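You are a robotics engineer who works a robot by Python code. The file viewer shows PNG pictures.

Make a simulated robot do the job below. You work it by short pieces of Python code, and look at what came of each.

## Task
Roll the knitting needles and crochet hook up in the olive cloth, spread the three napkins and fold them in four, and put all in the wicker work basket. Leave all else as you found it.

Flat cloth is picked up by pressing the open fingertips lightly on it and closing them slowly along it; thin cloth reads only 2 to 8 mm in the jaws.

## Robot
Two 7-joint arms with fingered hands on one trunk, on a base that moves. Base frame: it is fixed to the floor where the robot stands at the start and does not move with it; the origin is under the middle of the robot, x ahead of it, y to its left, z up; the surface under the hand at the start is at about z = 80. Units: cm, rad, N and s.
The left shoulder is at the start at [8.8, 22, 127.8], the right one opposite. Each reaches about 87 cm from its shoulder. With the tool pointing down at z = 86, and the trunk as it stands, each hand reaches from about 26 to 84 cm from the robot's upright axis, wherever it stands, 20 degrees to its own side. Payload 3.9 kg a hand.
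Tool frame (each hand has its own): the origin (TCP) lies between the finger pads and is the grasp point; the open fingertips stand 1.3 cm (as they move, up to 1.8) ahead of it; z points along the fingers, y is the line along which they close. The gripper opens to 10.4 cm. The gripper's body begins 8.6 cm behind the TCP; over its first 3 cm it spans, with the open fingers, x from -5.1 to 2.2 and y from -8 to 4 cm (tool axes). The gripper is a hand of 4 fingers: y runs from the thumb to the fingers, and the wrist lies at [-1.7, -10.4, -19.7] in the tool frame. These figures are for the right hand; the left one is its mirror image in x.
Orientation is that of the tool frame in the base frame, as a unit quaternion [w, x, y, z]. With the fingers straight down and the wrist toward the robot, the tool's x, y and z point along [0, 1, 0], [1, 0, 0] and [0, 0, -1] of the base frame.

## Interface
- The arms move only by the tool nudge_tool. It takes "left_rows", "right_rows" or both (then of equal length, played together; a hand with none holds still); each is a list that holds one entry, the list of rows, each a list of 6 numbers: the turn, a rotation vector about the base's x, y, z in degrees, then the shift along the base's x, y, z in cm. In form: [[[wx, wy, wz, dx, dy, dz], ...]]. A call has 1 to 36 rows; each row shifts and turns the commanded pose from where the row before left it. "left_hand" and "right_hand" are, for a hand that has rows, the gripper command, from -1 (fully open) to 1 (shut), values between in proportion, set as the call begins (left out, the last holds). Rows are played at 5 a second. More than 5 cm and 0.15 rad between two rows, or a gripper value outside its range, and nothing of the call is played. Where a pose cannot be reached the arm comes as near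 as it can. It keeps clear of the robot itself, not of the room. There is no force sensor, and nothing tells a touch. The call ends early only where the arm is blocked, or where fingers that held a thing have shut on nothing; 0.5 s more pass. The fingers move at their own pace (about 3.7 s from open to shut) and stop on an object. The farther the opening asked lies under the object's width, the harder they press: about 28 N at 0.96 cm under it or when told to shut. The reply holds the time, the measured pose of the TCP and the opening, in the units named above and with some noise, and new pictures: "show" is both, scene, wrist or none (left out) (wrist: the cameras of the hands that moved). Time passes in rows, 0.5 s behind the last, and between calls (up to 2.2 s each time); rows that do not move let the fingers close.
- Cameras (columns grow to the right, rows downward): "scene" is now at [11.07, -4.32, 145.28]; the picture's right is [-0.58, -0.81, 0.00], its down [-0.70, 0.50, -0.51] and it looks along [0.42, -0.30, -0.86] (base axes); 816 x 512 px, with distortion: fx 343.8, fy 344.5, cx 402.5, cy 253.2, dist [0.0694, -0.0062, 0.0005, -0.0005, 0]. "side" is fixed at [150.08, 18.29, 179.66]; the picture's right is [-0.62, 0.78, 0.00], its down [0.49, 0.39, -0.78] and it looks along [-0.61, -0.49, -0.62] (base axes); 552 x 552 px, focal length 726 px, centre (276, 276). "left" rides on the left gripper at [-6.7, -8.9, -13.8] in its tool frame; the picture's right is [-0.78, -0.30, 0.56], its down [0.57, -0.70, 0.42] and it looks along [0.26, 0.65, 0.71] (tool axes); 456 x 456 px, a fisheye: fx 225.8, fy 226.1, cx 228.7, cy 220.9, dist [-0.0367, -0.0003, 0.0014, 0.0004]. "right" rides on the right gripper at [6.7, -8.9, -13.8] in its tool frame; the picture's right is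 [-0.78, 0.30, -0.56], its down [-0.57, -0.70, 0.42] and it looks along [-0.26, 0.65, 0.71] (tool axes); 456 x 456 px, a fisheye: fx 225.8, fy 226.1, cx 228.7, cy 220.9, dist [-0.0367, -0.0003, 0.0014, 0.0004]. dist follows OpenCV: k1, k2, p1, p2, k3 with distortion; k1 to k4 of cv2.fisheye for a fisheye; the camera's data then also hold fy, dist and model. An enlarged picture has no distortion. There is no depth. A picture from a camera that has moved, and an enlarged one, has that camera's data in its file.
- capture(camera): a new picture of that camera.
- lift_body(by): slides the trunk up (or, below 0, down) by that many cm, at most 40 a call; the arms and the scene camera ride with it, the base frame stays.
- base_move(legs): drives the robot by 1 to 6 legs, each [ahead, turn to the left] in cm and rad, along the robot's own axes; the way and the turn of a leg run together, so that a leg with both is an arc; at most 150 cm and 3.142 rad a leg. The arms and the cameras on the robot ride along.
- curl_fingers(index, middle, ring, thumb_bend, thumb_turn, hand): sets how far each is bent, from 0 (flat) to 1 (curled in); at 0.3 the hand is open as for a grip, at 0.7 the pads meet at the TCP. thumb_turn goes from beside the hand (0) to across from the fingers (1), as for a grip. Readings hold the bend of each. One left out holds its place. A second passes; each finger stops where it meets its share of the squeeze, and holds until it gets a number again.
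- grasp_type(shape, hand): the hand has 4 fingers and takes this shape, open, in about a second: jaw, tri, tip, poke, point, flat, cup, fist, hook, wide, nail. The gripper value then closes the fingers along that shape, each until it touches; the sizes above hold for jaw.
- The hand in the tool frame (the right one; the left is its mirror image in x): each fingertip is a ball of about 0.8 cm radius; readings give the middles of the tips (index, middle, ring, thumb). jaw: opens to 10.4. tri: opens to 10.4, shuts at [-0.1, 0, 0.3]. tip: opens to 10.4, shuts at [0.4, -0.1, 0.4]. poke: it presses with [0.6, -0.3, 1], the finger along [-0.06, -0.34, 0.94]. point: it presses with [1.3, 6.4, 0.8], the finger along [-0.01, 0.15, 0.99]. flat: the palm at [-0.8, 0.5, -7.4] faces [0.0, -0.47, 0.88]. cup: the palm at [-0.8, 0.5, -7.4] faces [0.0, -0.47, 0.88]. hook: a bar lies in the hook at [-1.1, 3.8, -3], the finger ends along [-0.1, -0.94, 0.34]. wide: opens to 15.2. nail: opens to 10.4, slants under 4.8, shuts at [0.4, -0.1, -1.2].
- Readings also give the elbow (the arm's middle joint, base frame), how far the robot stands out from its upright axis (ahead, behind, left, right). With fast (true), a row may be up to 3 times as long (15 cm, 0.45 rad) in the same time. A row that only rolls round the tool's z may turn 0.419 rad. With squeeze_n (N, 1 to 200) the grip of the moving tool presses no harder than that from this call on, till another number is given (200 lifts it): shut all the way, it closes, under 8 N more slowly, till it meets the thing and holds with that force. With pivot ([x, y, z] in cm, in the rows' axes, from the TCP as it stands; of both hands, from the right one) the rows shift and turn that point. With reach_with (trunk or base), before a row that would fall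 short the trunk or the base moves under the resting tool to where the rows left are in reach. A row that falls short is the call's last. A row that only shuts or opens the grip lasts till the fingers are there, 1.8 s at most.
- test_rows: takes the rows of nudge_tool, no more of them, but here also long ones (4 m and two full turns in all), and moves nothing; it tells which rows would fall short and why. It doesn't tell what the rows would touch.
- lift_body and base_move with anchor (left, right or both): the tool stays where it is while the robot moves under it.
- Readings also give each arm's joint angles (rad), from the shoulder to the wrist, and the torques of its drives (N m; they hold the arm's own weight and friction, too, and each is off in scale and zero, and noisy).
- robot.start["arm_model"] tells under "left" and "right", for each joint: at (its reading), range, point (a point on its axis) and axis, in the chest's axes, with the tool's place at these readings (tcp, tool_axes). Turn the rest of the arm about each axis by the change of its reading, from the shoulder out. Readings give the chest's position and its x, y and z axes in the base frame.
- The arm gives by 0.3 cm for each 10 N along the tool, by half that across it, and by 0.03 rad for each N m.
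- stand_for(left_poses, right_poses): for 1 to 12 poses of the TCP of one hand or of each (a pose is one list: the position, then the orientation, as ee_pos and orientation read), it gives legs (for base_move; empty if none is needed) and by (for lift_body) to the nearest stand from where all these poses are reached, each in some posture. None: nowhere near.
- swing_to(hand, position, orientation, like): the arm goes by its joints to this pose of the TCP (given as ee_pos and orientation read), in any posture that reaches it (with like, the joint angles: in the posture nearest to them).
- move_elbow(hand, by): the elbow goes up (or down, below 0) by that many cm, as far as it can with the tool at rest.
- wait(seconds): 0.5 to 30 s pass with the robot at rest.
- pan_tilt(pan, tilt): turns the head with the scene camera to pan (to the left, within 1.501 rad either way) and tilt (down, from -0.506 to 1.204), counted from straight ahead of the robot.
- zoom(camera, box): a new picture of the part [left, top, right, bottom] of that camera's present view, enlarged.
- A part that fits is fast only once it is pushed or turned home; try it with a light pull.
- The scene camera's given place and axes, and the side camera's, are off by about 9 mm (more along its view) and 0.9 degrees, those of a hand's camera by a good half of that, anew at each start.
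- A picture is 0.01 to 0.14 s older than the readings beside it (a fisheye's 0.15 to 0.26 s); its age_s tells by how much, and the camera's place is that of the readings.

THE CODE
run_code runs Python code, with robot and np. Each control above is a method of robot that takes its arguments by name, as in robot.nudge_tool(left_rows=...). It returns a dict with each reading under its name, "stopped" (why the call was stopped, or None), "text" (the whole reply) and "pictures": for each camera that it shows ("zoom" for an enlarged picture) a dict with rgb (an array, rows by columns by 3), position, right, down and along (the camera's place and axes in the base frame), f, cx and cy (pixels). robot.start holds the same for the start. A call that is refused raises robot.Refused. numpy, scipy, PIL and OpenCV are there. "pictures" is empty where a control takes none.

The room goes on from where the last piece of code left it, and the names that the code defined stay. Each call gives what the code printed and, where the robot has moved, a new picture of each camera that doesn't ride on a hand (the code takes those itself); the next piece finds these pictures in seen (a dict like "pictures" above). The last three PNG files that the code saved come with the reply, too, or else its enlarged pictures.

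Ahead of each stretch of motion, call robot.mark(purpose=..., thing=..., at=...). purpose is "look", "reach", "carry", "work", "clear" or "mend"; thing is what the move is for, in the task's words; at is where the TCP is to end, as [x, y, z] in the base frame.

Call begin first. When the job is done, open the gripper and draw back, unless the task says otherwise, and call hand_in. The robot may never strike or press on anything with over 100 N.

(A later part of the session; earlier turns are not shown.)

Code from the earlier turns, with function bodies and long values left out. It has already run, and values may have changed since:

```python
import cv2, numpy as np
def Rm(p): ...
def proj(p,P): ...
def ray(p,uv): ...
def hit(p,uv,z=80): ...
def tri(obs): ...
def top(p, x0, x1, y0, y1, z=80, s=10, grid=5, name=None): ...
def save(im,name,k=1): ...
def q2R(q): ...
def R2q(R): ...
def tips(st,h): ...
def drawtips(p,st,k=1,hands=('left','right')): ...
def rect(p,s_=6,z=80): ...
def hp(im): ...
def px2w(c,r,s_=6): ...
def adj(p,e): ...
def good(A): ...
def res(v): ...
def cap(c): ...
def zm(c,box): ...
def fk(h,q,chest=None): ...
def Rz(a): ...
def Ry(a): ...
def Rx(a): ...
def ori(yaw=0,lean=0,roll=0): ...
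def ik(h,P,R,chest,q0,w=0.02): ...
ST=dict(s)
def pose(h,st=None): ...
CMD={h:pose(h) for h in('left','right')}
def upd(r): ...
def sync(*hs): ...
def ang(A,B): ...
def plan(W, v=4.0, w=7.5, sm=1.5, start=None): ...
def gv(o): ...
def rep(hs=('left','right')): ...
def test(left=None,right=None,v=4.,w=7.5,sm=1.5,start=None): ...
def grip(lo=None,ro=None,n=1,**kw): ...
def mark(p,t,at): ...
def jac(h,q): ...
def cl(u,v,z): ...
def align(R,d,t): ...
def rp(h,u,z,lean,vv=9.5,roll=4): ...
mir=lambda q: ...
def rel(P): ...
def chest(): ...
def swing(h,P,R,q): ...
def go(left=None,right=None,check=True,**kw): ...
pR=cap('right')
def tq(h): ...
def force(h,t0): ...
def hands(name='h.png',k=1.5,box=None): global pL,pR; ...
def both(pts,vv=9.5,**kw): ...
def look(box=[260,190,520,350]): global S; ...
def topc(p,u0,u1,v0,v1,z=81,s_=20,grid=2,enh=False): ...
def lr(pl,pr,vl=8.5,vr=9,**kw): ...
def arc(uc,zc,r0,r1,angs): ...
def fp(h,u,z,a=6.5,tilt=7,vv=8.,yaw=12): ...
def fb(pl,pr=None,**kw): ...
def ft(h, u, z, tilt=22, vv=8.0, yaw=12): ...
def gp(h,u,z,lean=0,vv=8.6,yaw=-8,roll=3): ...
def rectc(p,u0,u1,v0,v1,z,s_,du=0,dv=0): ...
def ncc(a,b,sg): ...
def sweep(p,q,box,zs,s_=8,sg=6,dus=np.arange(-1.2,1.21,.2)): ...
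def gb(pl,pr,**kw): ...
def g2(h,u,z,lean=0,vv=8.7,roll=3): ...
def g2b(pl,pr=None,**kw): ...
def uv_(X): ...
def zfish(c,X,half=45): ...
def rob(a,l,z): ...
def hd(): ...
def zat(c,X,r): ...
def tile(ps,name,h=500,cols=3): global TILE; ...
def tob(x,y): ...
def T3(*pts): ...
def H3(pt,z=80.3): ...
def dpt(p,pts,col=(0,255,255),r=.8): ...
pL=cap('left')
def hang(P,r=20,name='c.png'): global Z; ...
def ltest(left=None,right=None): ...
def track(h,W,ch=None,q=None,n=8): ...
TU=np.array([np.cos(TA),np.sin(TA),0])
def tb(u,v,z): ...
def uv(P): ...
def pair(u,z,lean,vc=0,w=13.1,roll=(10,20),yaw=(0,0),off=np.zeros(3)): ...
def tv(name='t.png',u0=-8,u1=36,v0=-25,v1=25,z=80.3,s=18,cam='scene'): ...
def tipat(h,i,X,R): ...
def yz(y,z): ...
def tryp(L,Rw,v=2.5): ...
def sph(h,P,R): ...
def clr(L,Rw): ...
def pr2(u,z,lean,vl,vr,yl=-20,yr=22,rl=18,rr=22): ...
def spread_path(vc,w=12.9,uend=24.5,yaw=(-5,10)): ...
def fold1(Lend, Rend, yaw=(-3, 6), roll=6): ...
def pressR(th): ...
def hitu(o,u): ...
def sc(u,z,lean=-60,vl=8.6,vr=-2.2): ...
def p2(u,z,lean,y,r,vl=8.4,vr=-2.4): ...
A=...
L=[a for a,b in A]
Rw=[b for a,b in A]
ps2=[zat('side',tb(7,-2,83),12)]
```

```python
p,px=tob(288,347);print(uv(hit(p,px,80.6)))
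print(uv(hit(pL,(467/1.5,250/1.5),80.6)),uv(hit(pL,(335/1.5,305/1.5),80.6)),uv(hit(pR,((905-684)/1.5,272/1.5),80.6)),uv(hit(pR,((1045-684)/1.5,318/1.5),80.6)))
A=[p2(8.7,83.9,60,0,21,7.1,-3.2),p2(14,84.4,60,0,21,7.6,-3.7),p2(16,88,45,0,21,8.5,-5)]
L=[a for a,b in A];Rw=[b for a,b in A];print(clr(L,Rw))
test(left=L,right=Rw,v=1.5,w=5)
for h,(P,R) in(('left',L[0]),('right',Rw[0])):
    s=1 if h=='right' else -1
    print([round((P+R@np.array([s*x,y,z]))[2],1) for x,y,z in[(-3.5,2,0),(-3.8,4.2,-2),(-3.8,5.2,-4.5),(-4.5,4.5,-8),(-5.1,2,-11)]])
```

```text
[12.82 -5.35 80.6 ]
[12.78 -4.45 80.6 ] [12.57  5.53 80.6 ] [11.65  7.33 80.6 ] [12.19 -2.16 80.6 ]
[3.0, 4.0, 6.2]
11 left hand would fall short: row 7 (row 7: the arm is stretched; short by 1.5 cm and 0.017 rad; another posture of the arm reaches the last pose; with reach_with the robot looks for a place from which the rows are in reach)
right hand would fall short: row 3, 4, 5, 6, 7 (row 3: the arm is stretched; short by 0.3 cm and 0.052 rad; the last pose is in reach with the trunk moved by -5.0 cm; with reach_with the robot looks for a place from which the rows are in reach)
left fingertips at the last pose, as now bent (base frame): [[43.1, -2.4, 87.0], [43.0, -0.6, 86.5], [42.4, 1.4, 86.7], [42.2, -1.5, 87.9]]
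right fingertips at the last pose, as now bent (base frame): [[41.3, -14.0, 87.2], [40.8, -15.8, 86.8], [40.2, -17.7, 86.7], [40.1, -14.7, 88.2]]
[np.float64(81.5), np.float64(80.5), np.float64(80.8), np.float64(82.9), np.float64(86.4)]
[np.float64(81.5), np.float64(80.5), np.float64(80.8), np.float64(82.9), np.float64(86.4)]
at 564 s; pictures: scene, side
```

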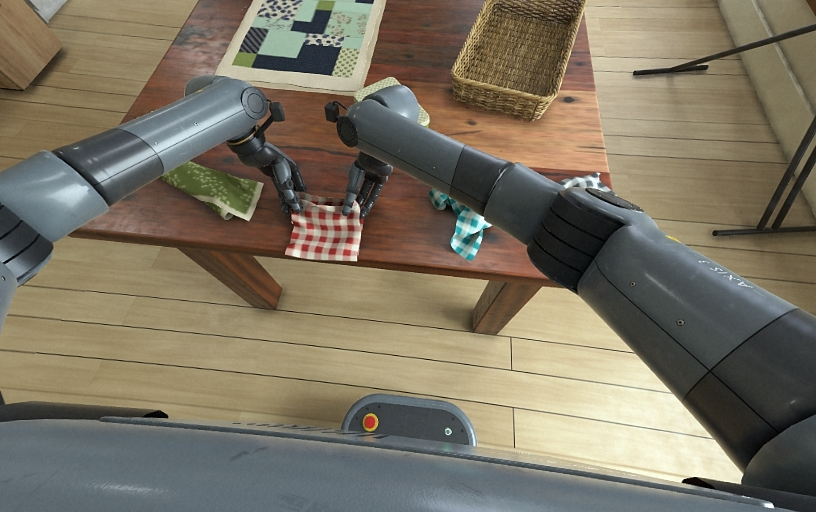

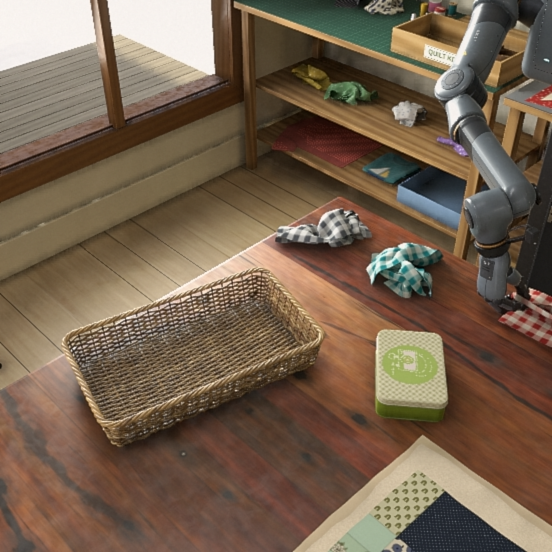

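```python
A=[p2(8.8,84.0,54,0,20,7.1,-3.2),p2(11.3,84.2,52,0,20,11.2,-7.3),p2(12,87,42,0,20,13.5,-10.5)]
L=[a for a,b in A];Rw=[b for a,b in A];print(clr(L,Rw))
test(left=L,right=Rw,v=1.5,w=5)
for h,(P,R) in(('left',L[0]),('right',Rw[0])):
    s=1 if h=='right' else -1
    print([round((P+R@np.array([s*x,y,z]))[2],1) for x,y,z in[(-3.2,2.6,0),(-3.8,4.2,-2),(-3.8,5.2,-4.5),(-4.5,4.5,-8),(-5.1,2,-11)]])
```

```text
[2.4, 10.6, 16.1]
9 every row is in reach
left fingertips at the last pose, as now bent (base frame): [[39.7, 3.0, 86.1], [39.7, 4.8, 85.5], [39.1, 6.8, 85.8], [38.8, 3.9, 86.9]]
right fingertips at the last pose, as now bent (base frame): [[36.7, -19.1, 86.2], [36.2, -20.9, 85.8], [35.7, -22.7, 85.8], [35.4, -19.7, 87.2]]
[np.float64(81.3), np.float64(80.9), np.float64(81.5), np.float64(83.9), np.float64(87.4)]
[np.float64(81.3), np.float64(80.9), np.float64(81.5), np.float64(83.9), np.float64(87.4)]
at 564 s; pictures: scene, side
```

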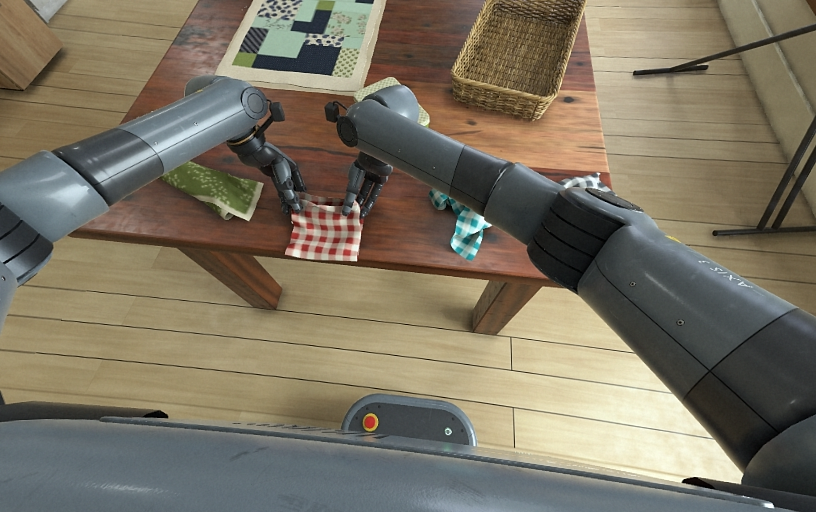

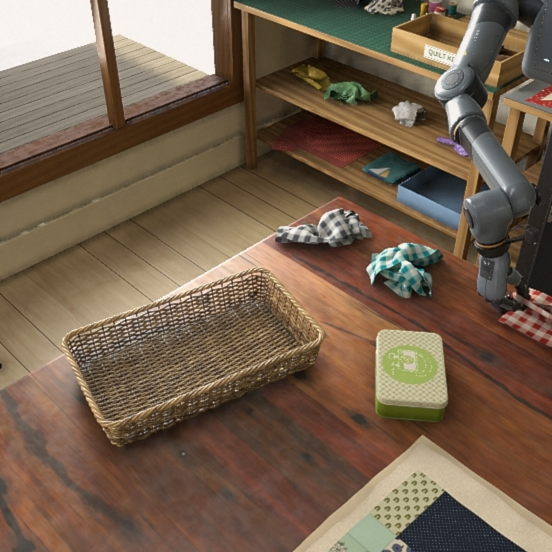

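```python
A=[p2(8.8,84.3,54,0,20,7.2,-3.2),p2(11.3,84.4,52,0,20,11.2,-7.3),p2(12,87.5,42,0,20,13.0,-10.5)]
L=[a for a,b in A];Rw=[b for a,b in A]
go(left=L[:1],right=Rw[:1],v=1.2,w=5,quiet=True)
grip(lo=1.9,ro=1.9,n=3)
mark('clear','red napkin',Rw[-1][0])
go(left=L[1:],right=Rw[1:],v=[1.1,2],w=5)
```

```text
left [34.92 -1.88 84.36] err [ 0.05 -0.02  0.06] 0.4 gap 2.07 lowtip 81.41 q [ 0.77  0.84 -0.9   1.18  1.53 -1.49  0.58] elb [ 11.5   13.51 114.29]
right [ 33.48 -12.31  84.41] err [-0.19 -0.12  0.11] 0.3 gap 2.13 lowtip 81.53 q [ 1.23 -0.14 -1.2   0.46  1.58 -1.27  0.97] elb [ 11.36 -36.3  116.4 ]
left [38.82  3.47 87.56] err [ 0.11 -0.06  0.06] 0.2 gap 2.07 lowtip 84.67 q [ 0.74  0.97 -0.82  1.24  1.51 -1.38  0.47] elb [ 10.12  16.6  116.31]
right [ 36.   -19.92  87.57] err [-0.01 -0.11  0.07] 0.6 gap 2.13 lowtip 84.77 q [ 1.16  0.36 -1.31  1.2   1.45 -1.14  1.24] elb [ 12.91 -50.51 117.11]
at 569 s; pictures: scene, side
```

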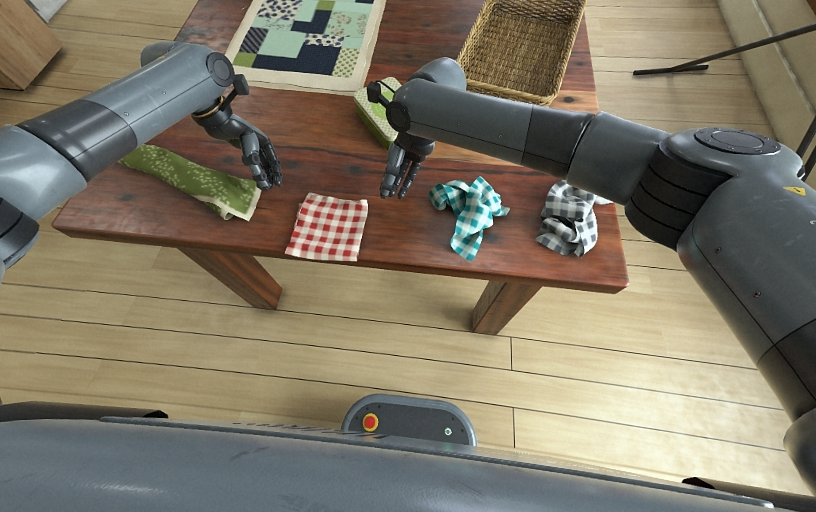

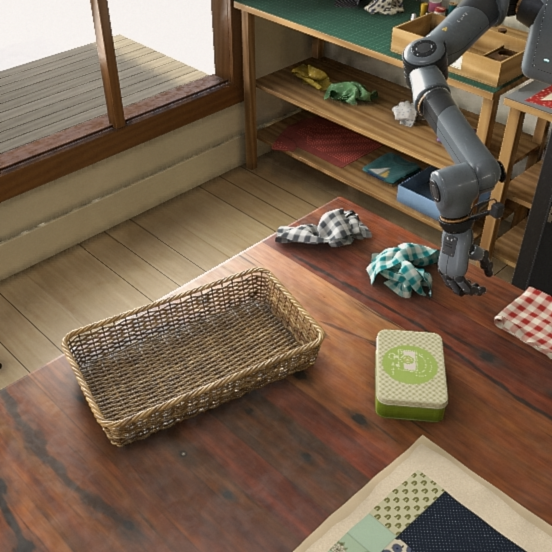

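```python
tv(u0=-10,u1=26,v0=-15,v1=20,s=20);hands()
```

```text
at 569 s; pictures: t.png, h.png
```

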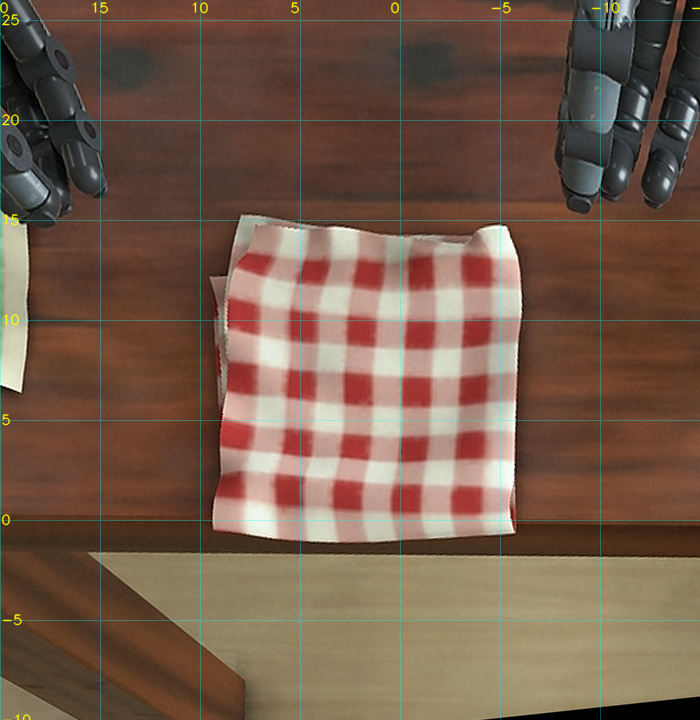

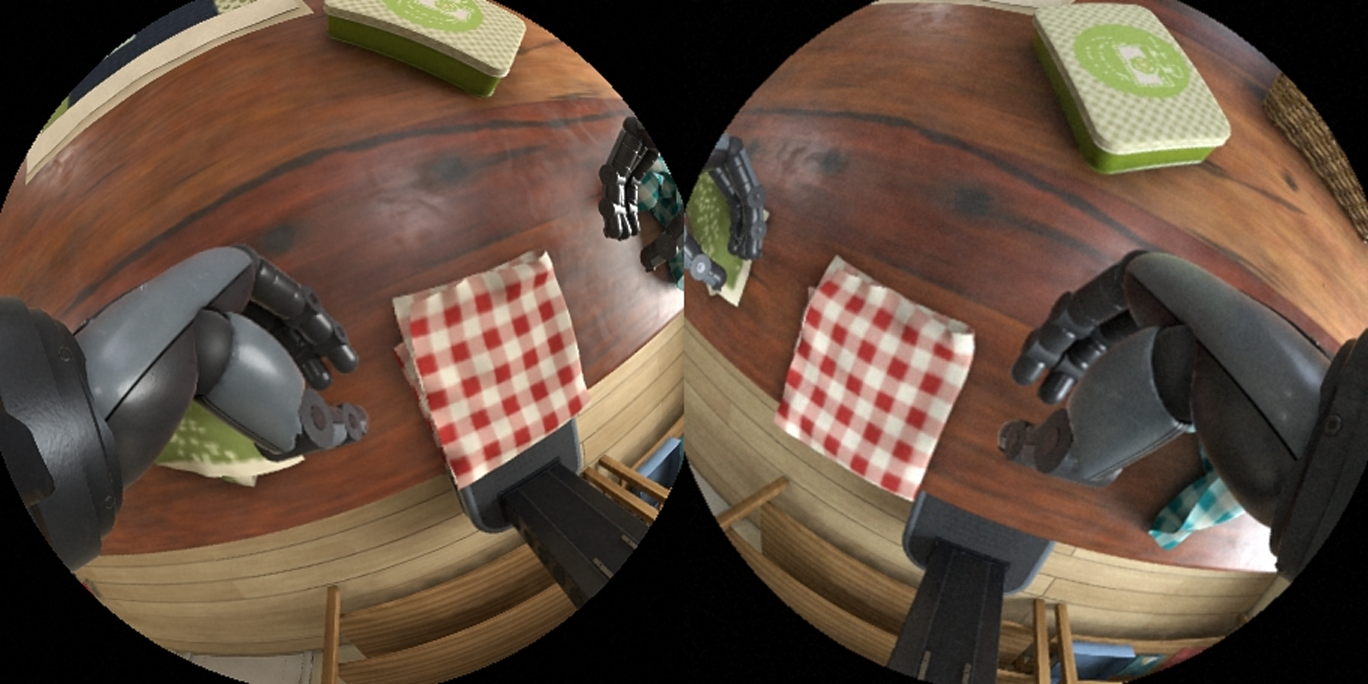

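```python
X=tb(11,-28,82)
ps=[zat('scene',X,12),zat('side',X,11)]
tile(ps,'a.png',750,2)
tv(u0=-4,u1=28,v0=-44,v1=-14,z=81.5,s=28)
```

```text
at 569 s; pictures: a.png, t.png
```

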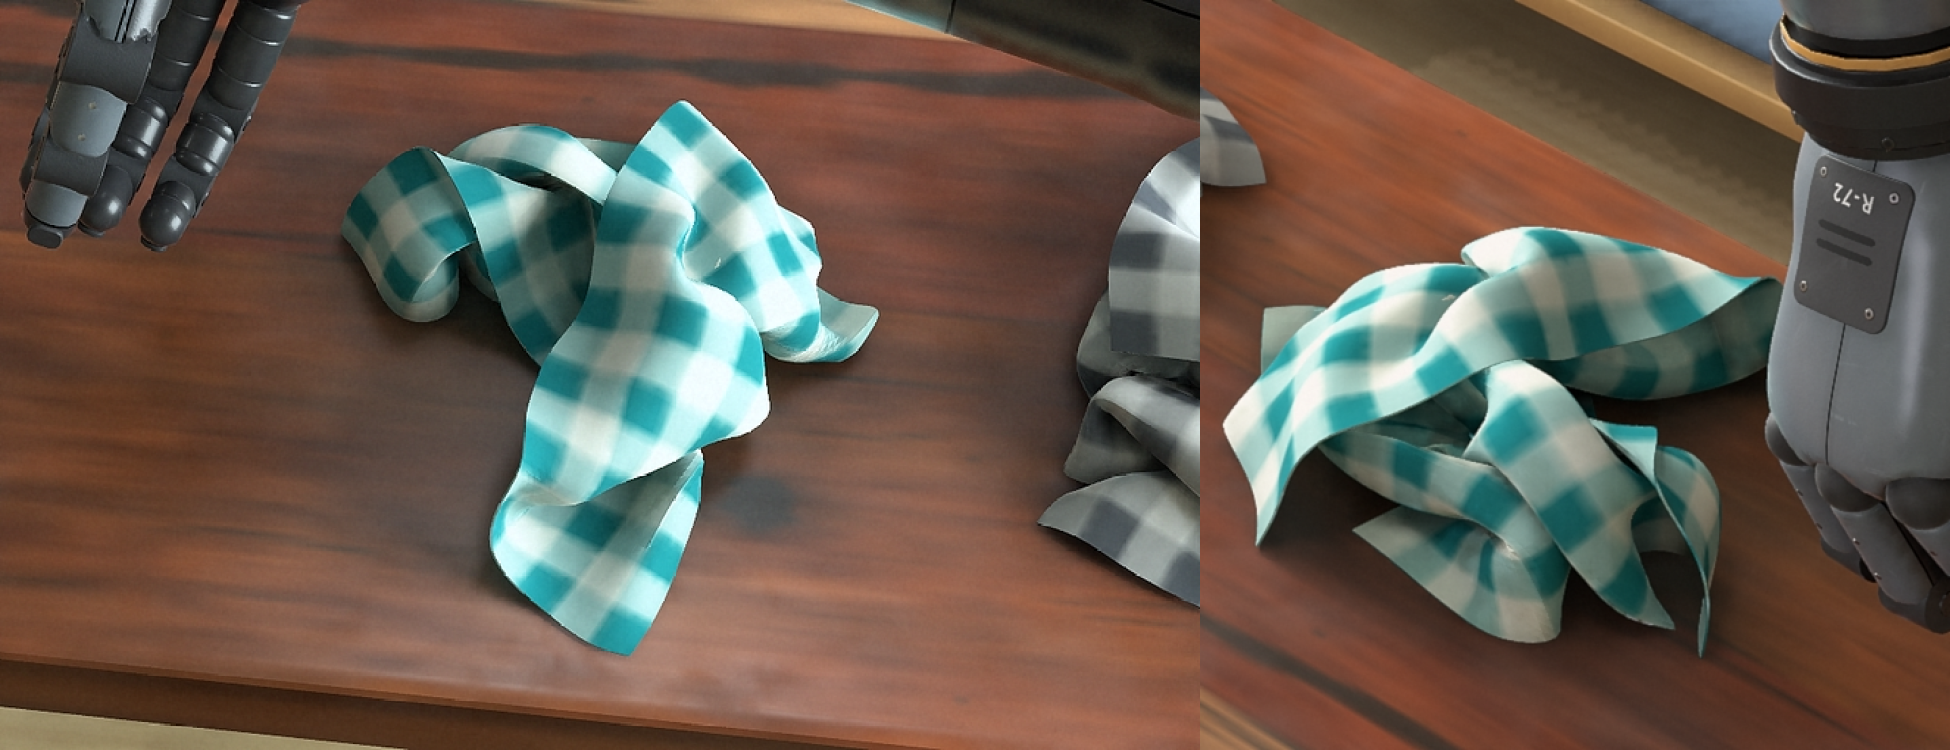

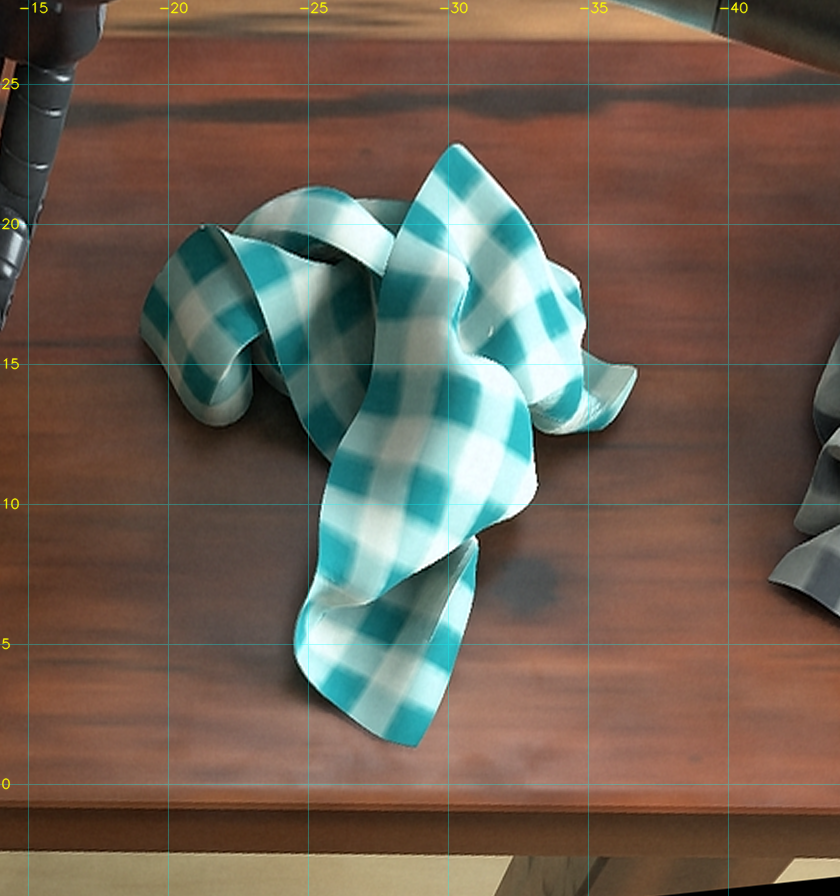

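```python
X=tb(4.5,-28,81)
ps=[zat('scene',X,6),zat('right',X,7),zat('left',X,9)]
tile(ps,'a.png',620,2)
```

```text
at 569 s; pictures: a.png
```

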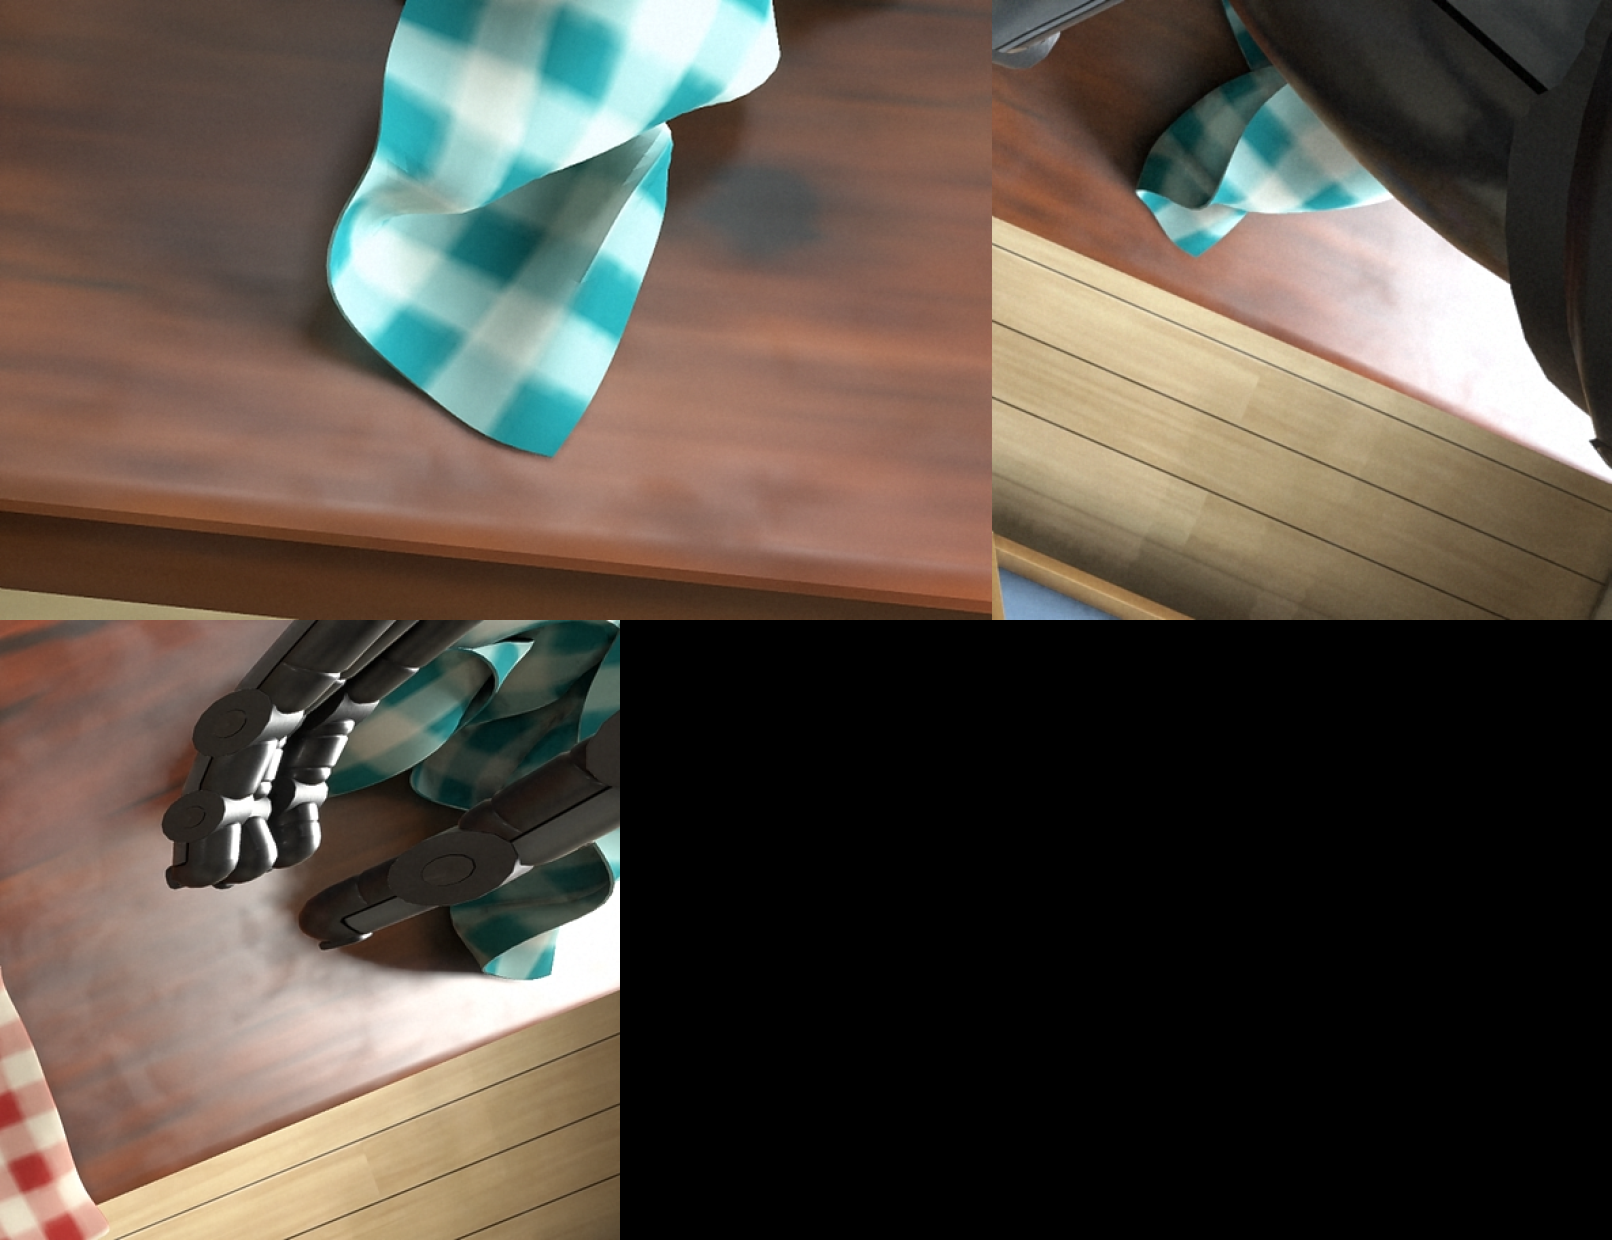

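```python
print(uv(hit(*tob(553,456),80.3)),uv(hit(*tob(420,385),80.5)),uv(hit(*tob(620,340),80.5)),T3((553,456),(1197,256)))
def fing(u,v,z,R,w): return tb(u,v,z)-R@np.array([0,w/2+.8,.45])
R1=ori(-6.6-6,-30,0)
Wd=[(tb(7,-17,91),ori(-8,10,10)),(fing(4.3,-28,85.5,R1,5.4),R1),(fing(4.3,-28,80.8,R1,5.4),R1)]
print([uv(p) for p,r in Wd],uv(Wd[-1][0]+R1@np.array([0,-3.5,.25])))
test(right=Wd,v=[3.5,3.5,1.3])
```

```text
[  1.92 -29.12  80.3 ] [  3.07 -26.52  80.5 ] [  4.46 -30.33  80.5 ] (array([ 23.86, -37.11,  80.24]), [0.06, 0.06])
[array([  7., -17.,  91.]), array([  1.06, -27.66,  84.14]), array([  1.06, -27.66,  79.44])] [ -1.83 -27.36  77.47]
16 every row is in reach
right fingertips at the last pose, as now bent (base frame): [[24.9, -35.3, 80.0], [24.5, -37.1, 80.0], [24.0, -39.0, 80.4], [21.7, -35.4, 78.3]]
at 569 s; pictures: scene, side
```

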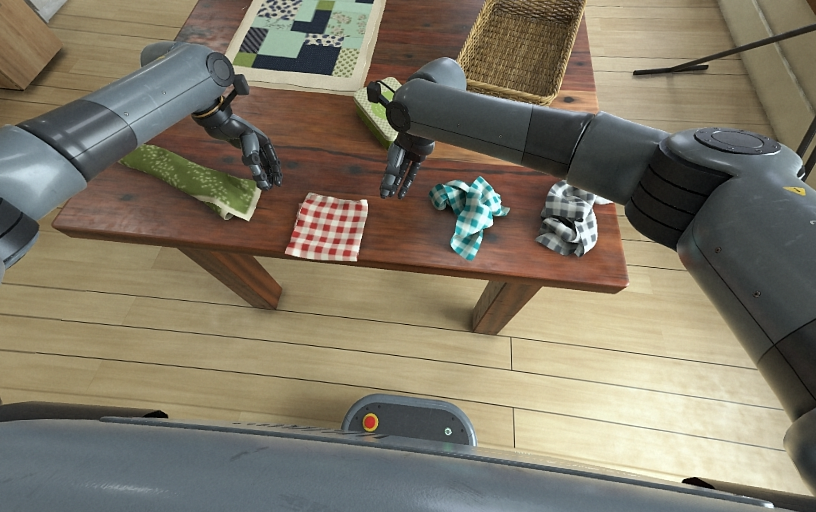

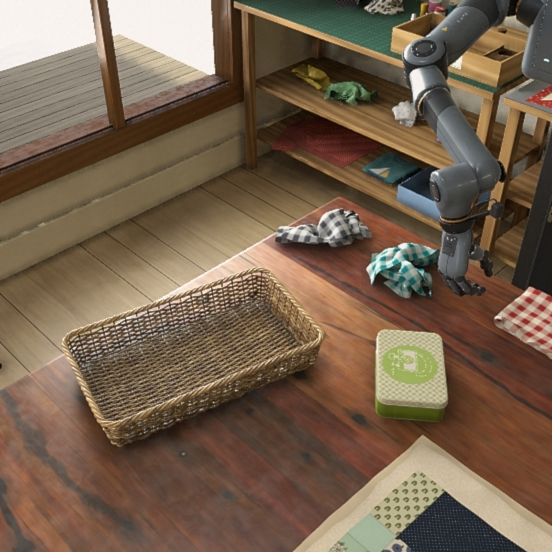

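```python
Wd=[(tb(7,-17,91),ori(-8,10,10)),(fing(4.1,-28.2,85.5,R1,5.4),R1),(fing(4.1,-28.2,80.8,R1,5.4),R1)]
mark('reach','teal napkin corner',Wd[-1][0])
go(right=Wd,ro=5.4,v=[3.5,3.5,1.3])
print([np.round(uv(t),2) for t in tips(ST,'right')])
X=tb(3,-28,81)
ps=[zat('scene',X,7),zat('right',X,6),zat('left',X,8),zat('side',X,9)]
tile(ps,'a.png',560,2)
```

```text
right [ 22.95 -35.84  79.53] err [-0.   -0.07  0.09] 0.4 gap 5.19 lowtip 76.75 q [ 0.79  0.71 -1.98  1.81 -0.5  -1.56  2.31] elb [  3.  -62.3 110.4]
[array([  4.12, -27.22,  80.87]), array([  3.99, -29.4 ,  80.88]), array([  3.63, -31.48,  81.31]), array([ -2.02, -27.65,  77.55])]
at 573 s; pictures: scene, side, a.png
```

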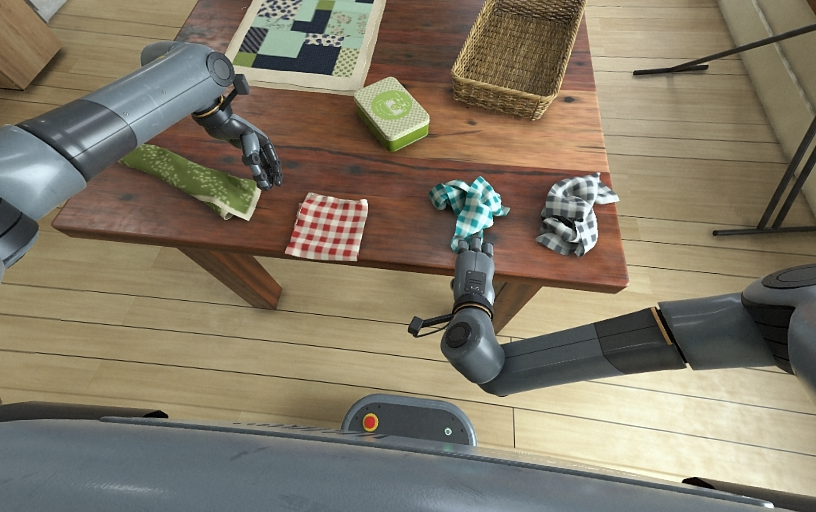

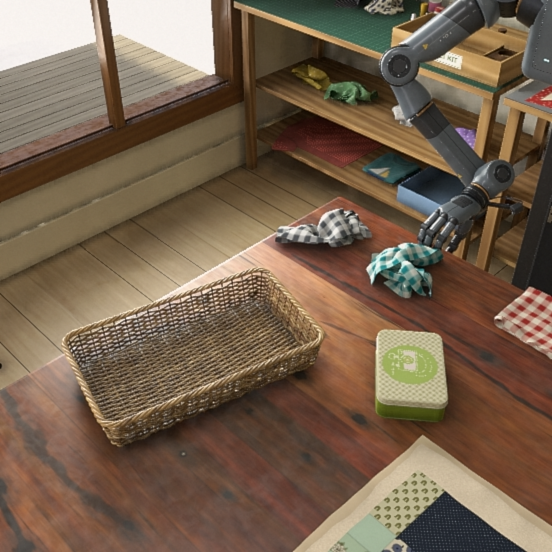

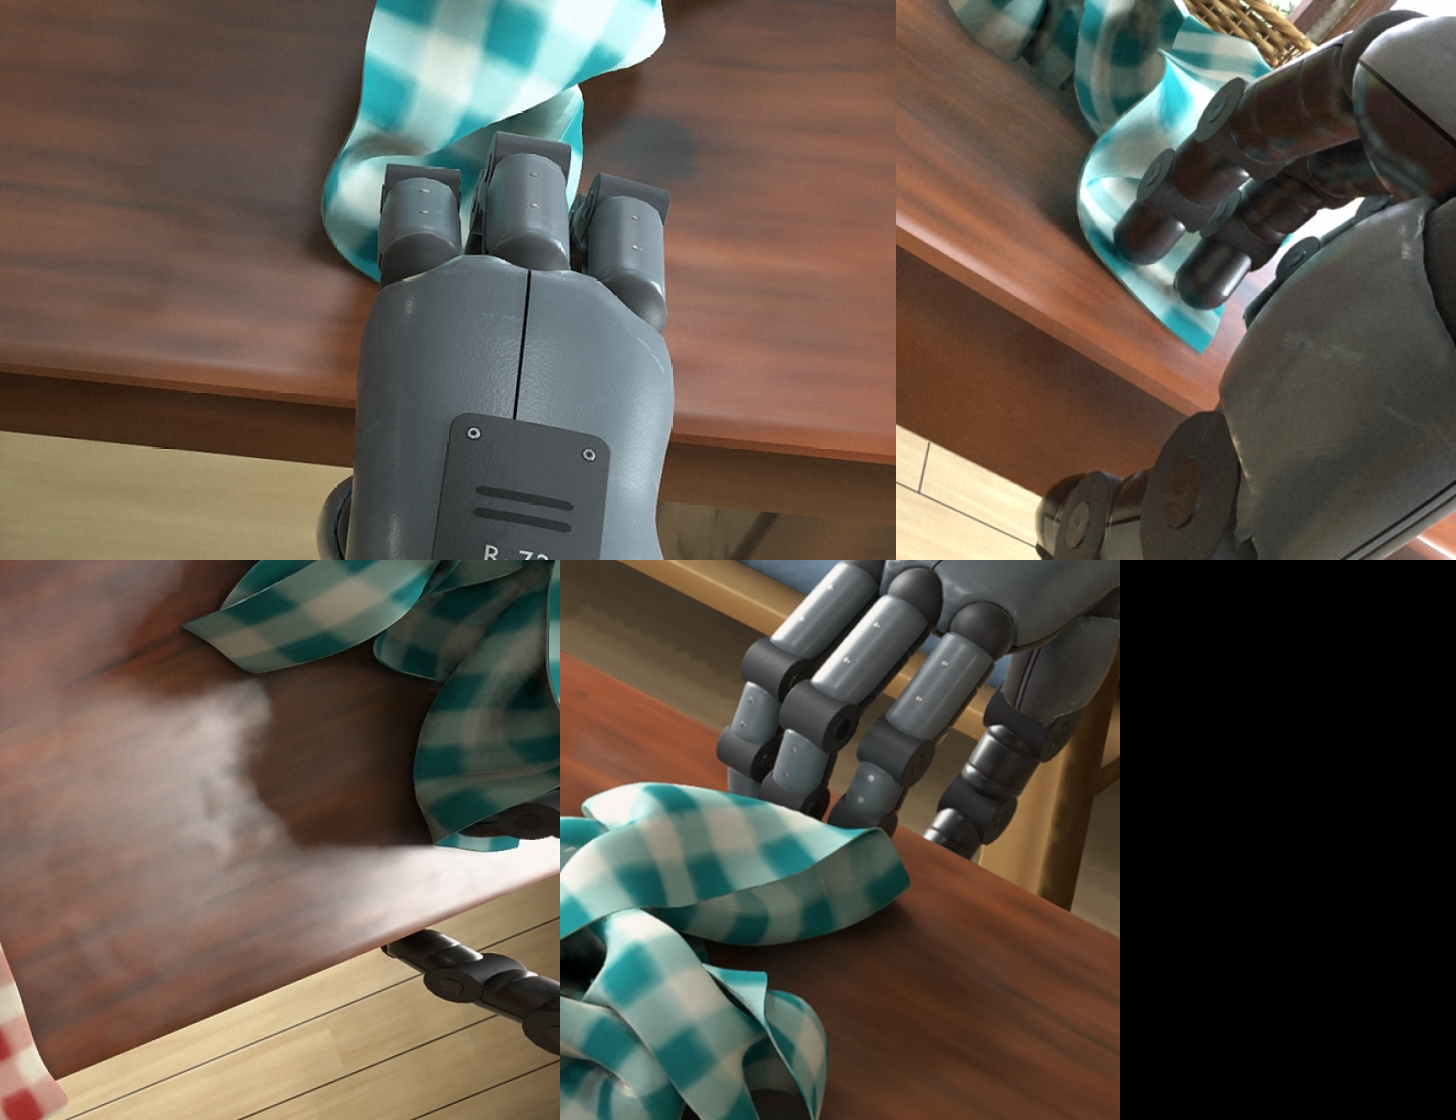

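```python
R2=ori(-6.6-2,-50,0)
Wd=[(fing(4.05,-28.2,80.5,R1,5.4),R1),(fing(0.55,-28.2,80.5,R2,5.4),R2)]
print([uv(p) for p,r in Wd],uv(Wd[-1][0]+R2@np.array([0,-3.5,.25])))
test(right=Wd+[(tb(-.7,-28.2,80.6),R2)],v=[.4,1,1],w=4)
mark('work','teal napkin corner',Wd[-1][0])
go(right=Wd,v=[.4,1],w=4)
print([np.round(uv(t),2) for t in tips(ST,'right')])
X=tb(0,-28,80)
ps=[zat('scene',X,7),zat('right',X,6),zat('left',X,8),zat('side',X,9)]
tile(ps,'a.png',560,2)
```

```text
[array([  0.81, -27.86,  79.14]), array([ -2.04, -28.11,  78.11])] [ -4.1  -28.04  75.27]
11 every row is in reach
right fingertips at the last pose, as now bent (base frame): [[24.0, -35.4, 83.0], [23.7, -37.5, 83.1], [23.1, -39.6, 83.3], [19.3, -35.7, 77.8]]
right [ 19.99 -35.76  78.34] err [-0.05 -0.07  0.23] 0.3 gap 5.43 lowtip 74.55 q [ 0.62  0.59 -2.03  1.51 -0.89 -1.75  2.43] elb [ -0.28 -59.91 105.79]
[array([  0.47, -27.24,  80.76]), array([  0.46, -29.43,  80.74]), array([  0.1 , -31.53,  81.08]), array([ -4.16, -28.05,  75.35])]
at 575 s; pictures: scene, side, a.png
```

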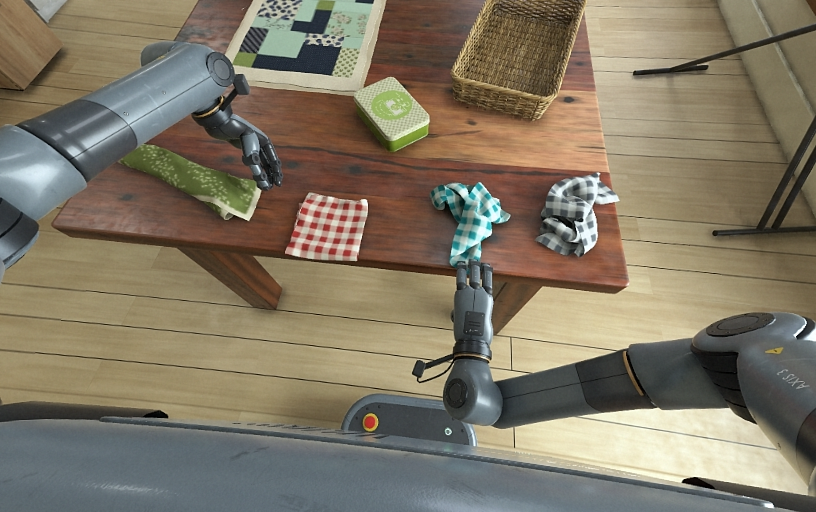

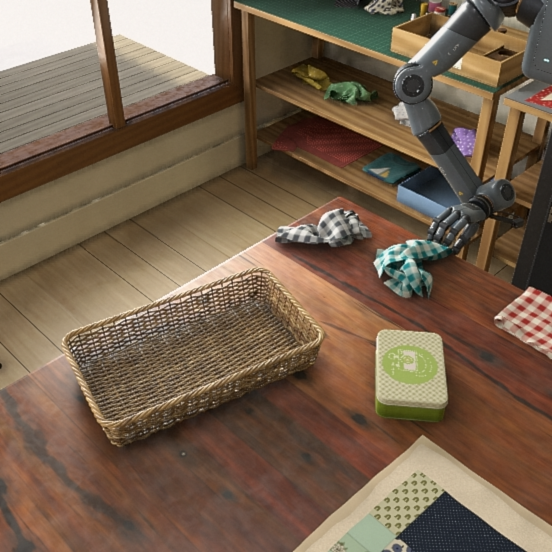

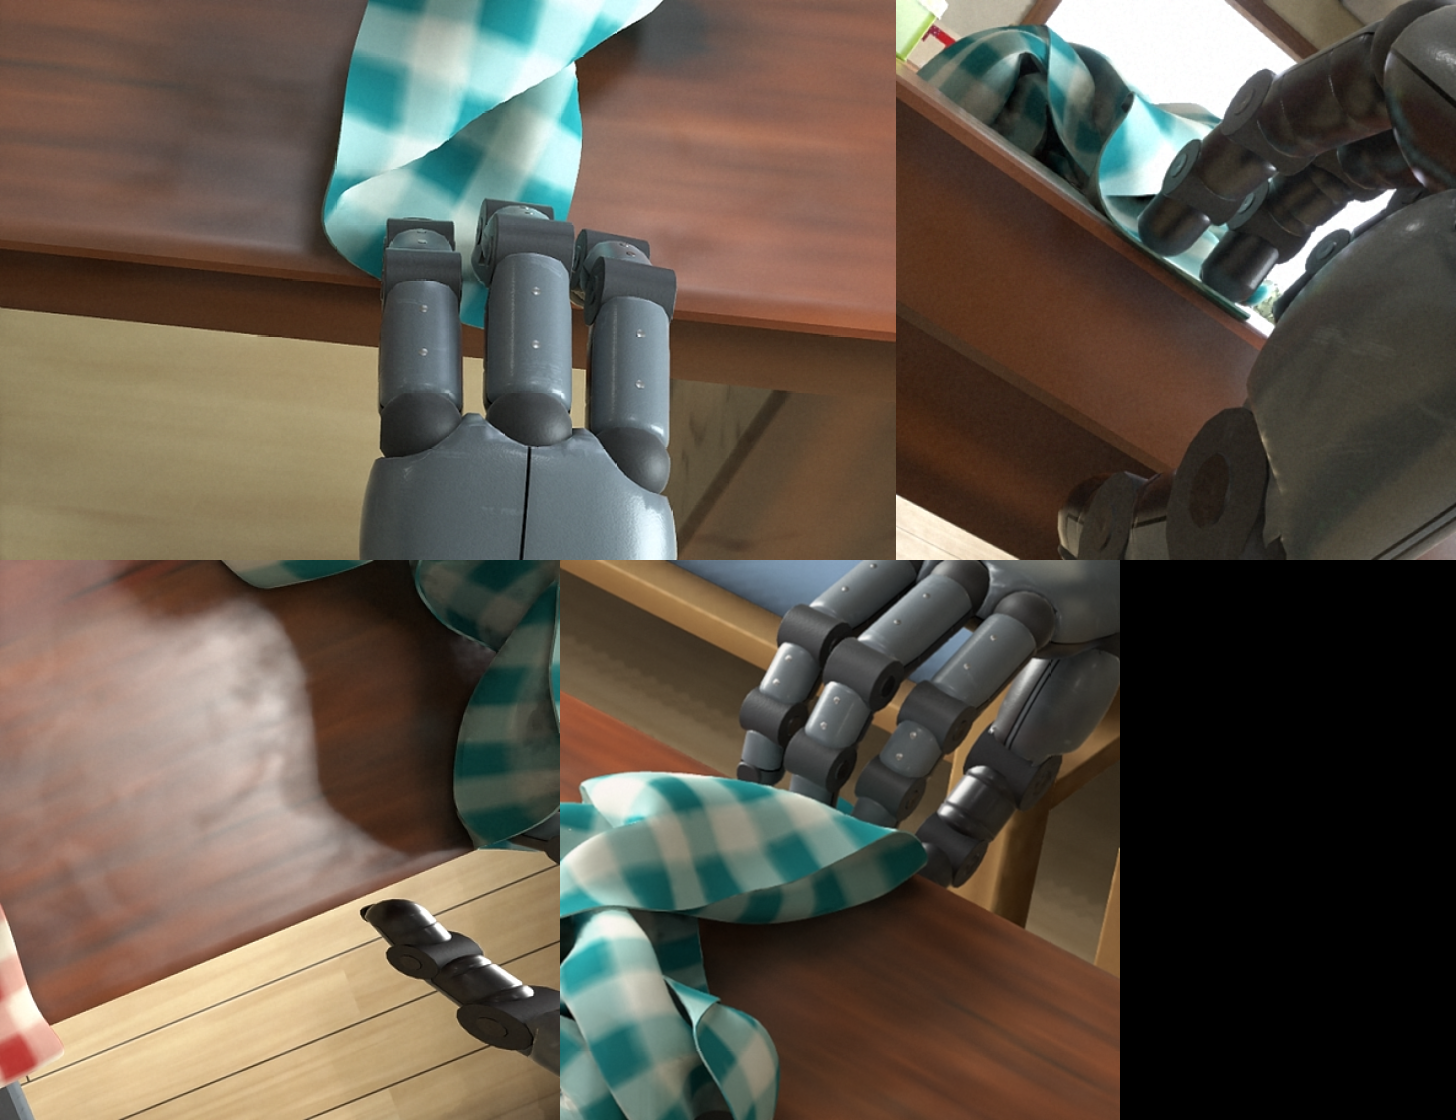

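```python
P0=CMD['right'][0]
go(right=[(P0-.6*TU,None)],v=.6,sm=1,quiet=True)
go(right=[(tb(-.65,-28.4,80.9),ori(-6.6,-54,0))],ro=0,v=.65,post=3,squeeze_n=15)
print([np.round(uv(t),2) for t in tips(ST,'right')])
X=tb(0,-28,80.5)
ps=[zat('scene',X,7),zat('right',X,5),zat('left',X,8),zat('side',X,9)]
tile(ps,'a.png',560,2)
```

```text
right [ 21.33 -36.26  81.05] err [-0.06 -0.12  0.15] 0.5 gap 1.26 lowtip 79.14 q [ 0.62  0.65 -1.97  1.56 -0.99 -1.72  2.4 ] elb [ -0.61 -61.5  106.69]
[array([ -0.24, -27.83,  81.01]), array([  1.45, -29.7 ,  83.39]), array([ -0.58, -31.4 ,  81.07]), array([ -1.19, -28.52,  79.94])]
at 579 s; pictures: scene, side, a.png
```

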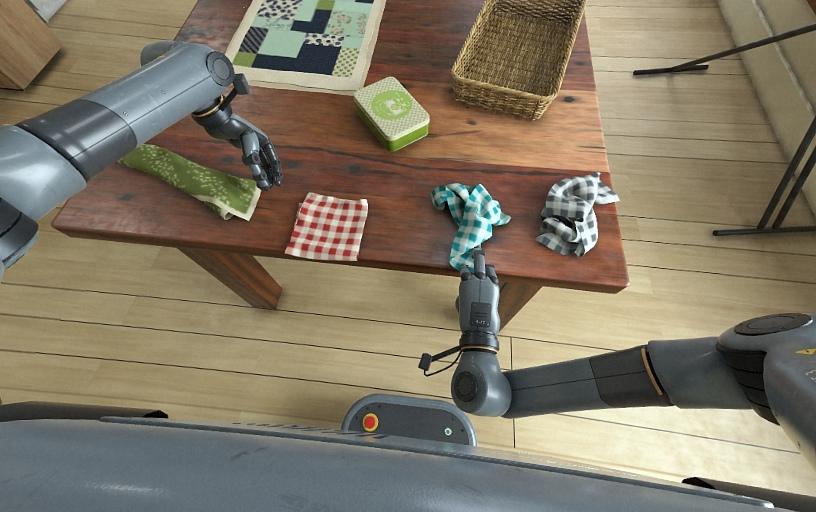

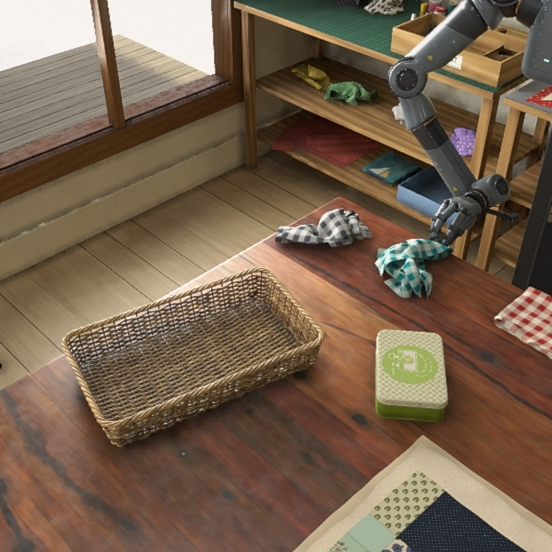

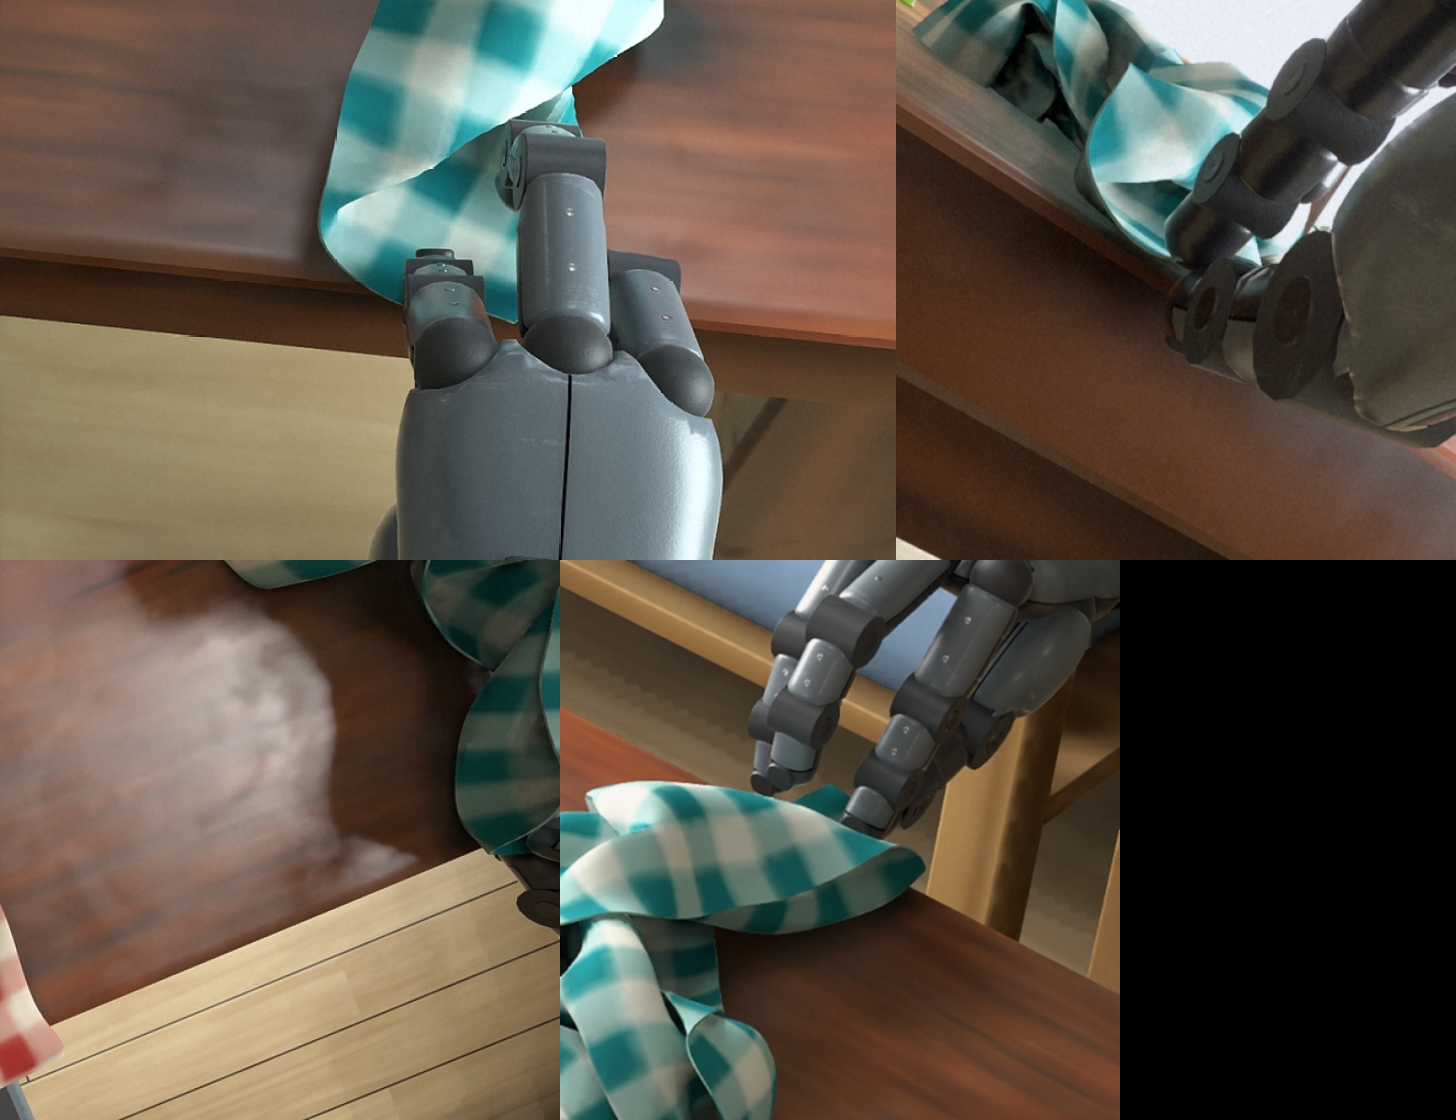

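```python
go(right=[(tb(-.65,-28.4,82.2),None)],ro=0,v=.7,post=3,squeeze_n=15)
print([np.round(uv(t),2) for t in tips(ST,'right')]);print({k:v for k,v in ST.items() if 'right' in k and ('bend' in k or 'finger' in k)})
X=tb(0,-28,82)
ps=[zat('scene',X,7),zat('right',X,5),zat('side',X,9)]
tile(ps,'a.png',560,2)
```

```text
right [ 21.33 -36.22  82.28] err [-0.06 -0.08  0.08] 0.5 gap 0.0 lowtip 81.18 q [ 0.63  0.68 -1.97  1.61 -1.   -1.72  2.37] elb [ -0.5  -62.11 107.2 ]
[array([ -0.65, -27.91,  81.98]), array([  0.98, -29.57,  84.07]), array([ -0.01, -31.5 ,  82.97]), array([ -0.44, -29.  ,  82.77])]
{'right_finger_gap': 0.0, 'right_bend': [0.72, 0.58, 0.69, 0.7, 1.0], 'right_fingertips': [[0.58, -0.21, 0.22], [-1.08, 2.44, 0.28], [-3.01, 0.97, 0.13], [-0.51, 0.55, -0.09]]}
at 580 s; pictures: scene, side, a.png
```

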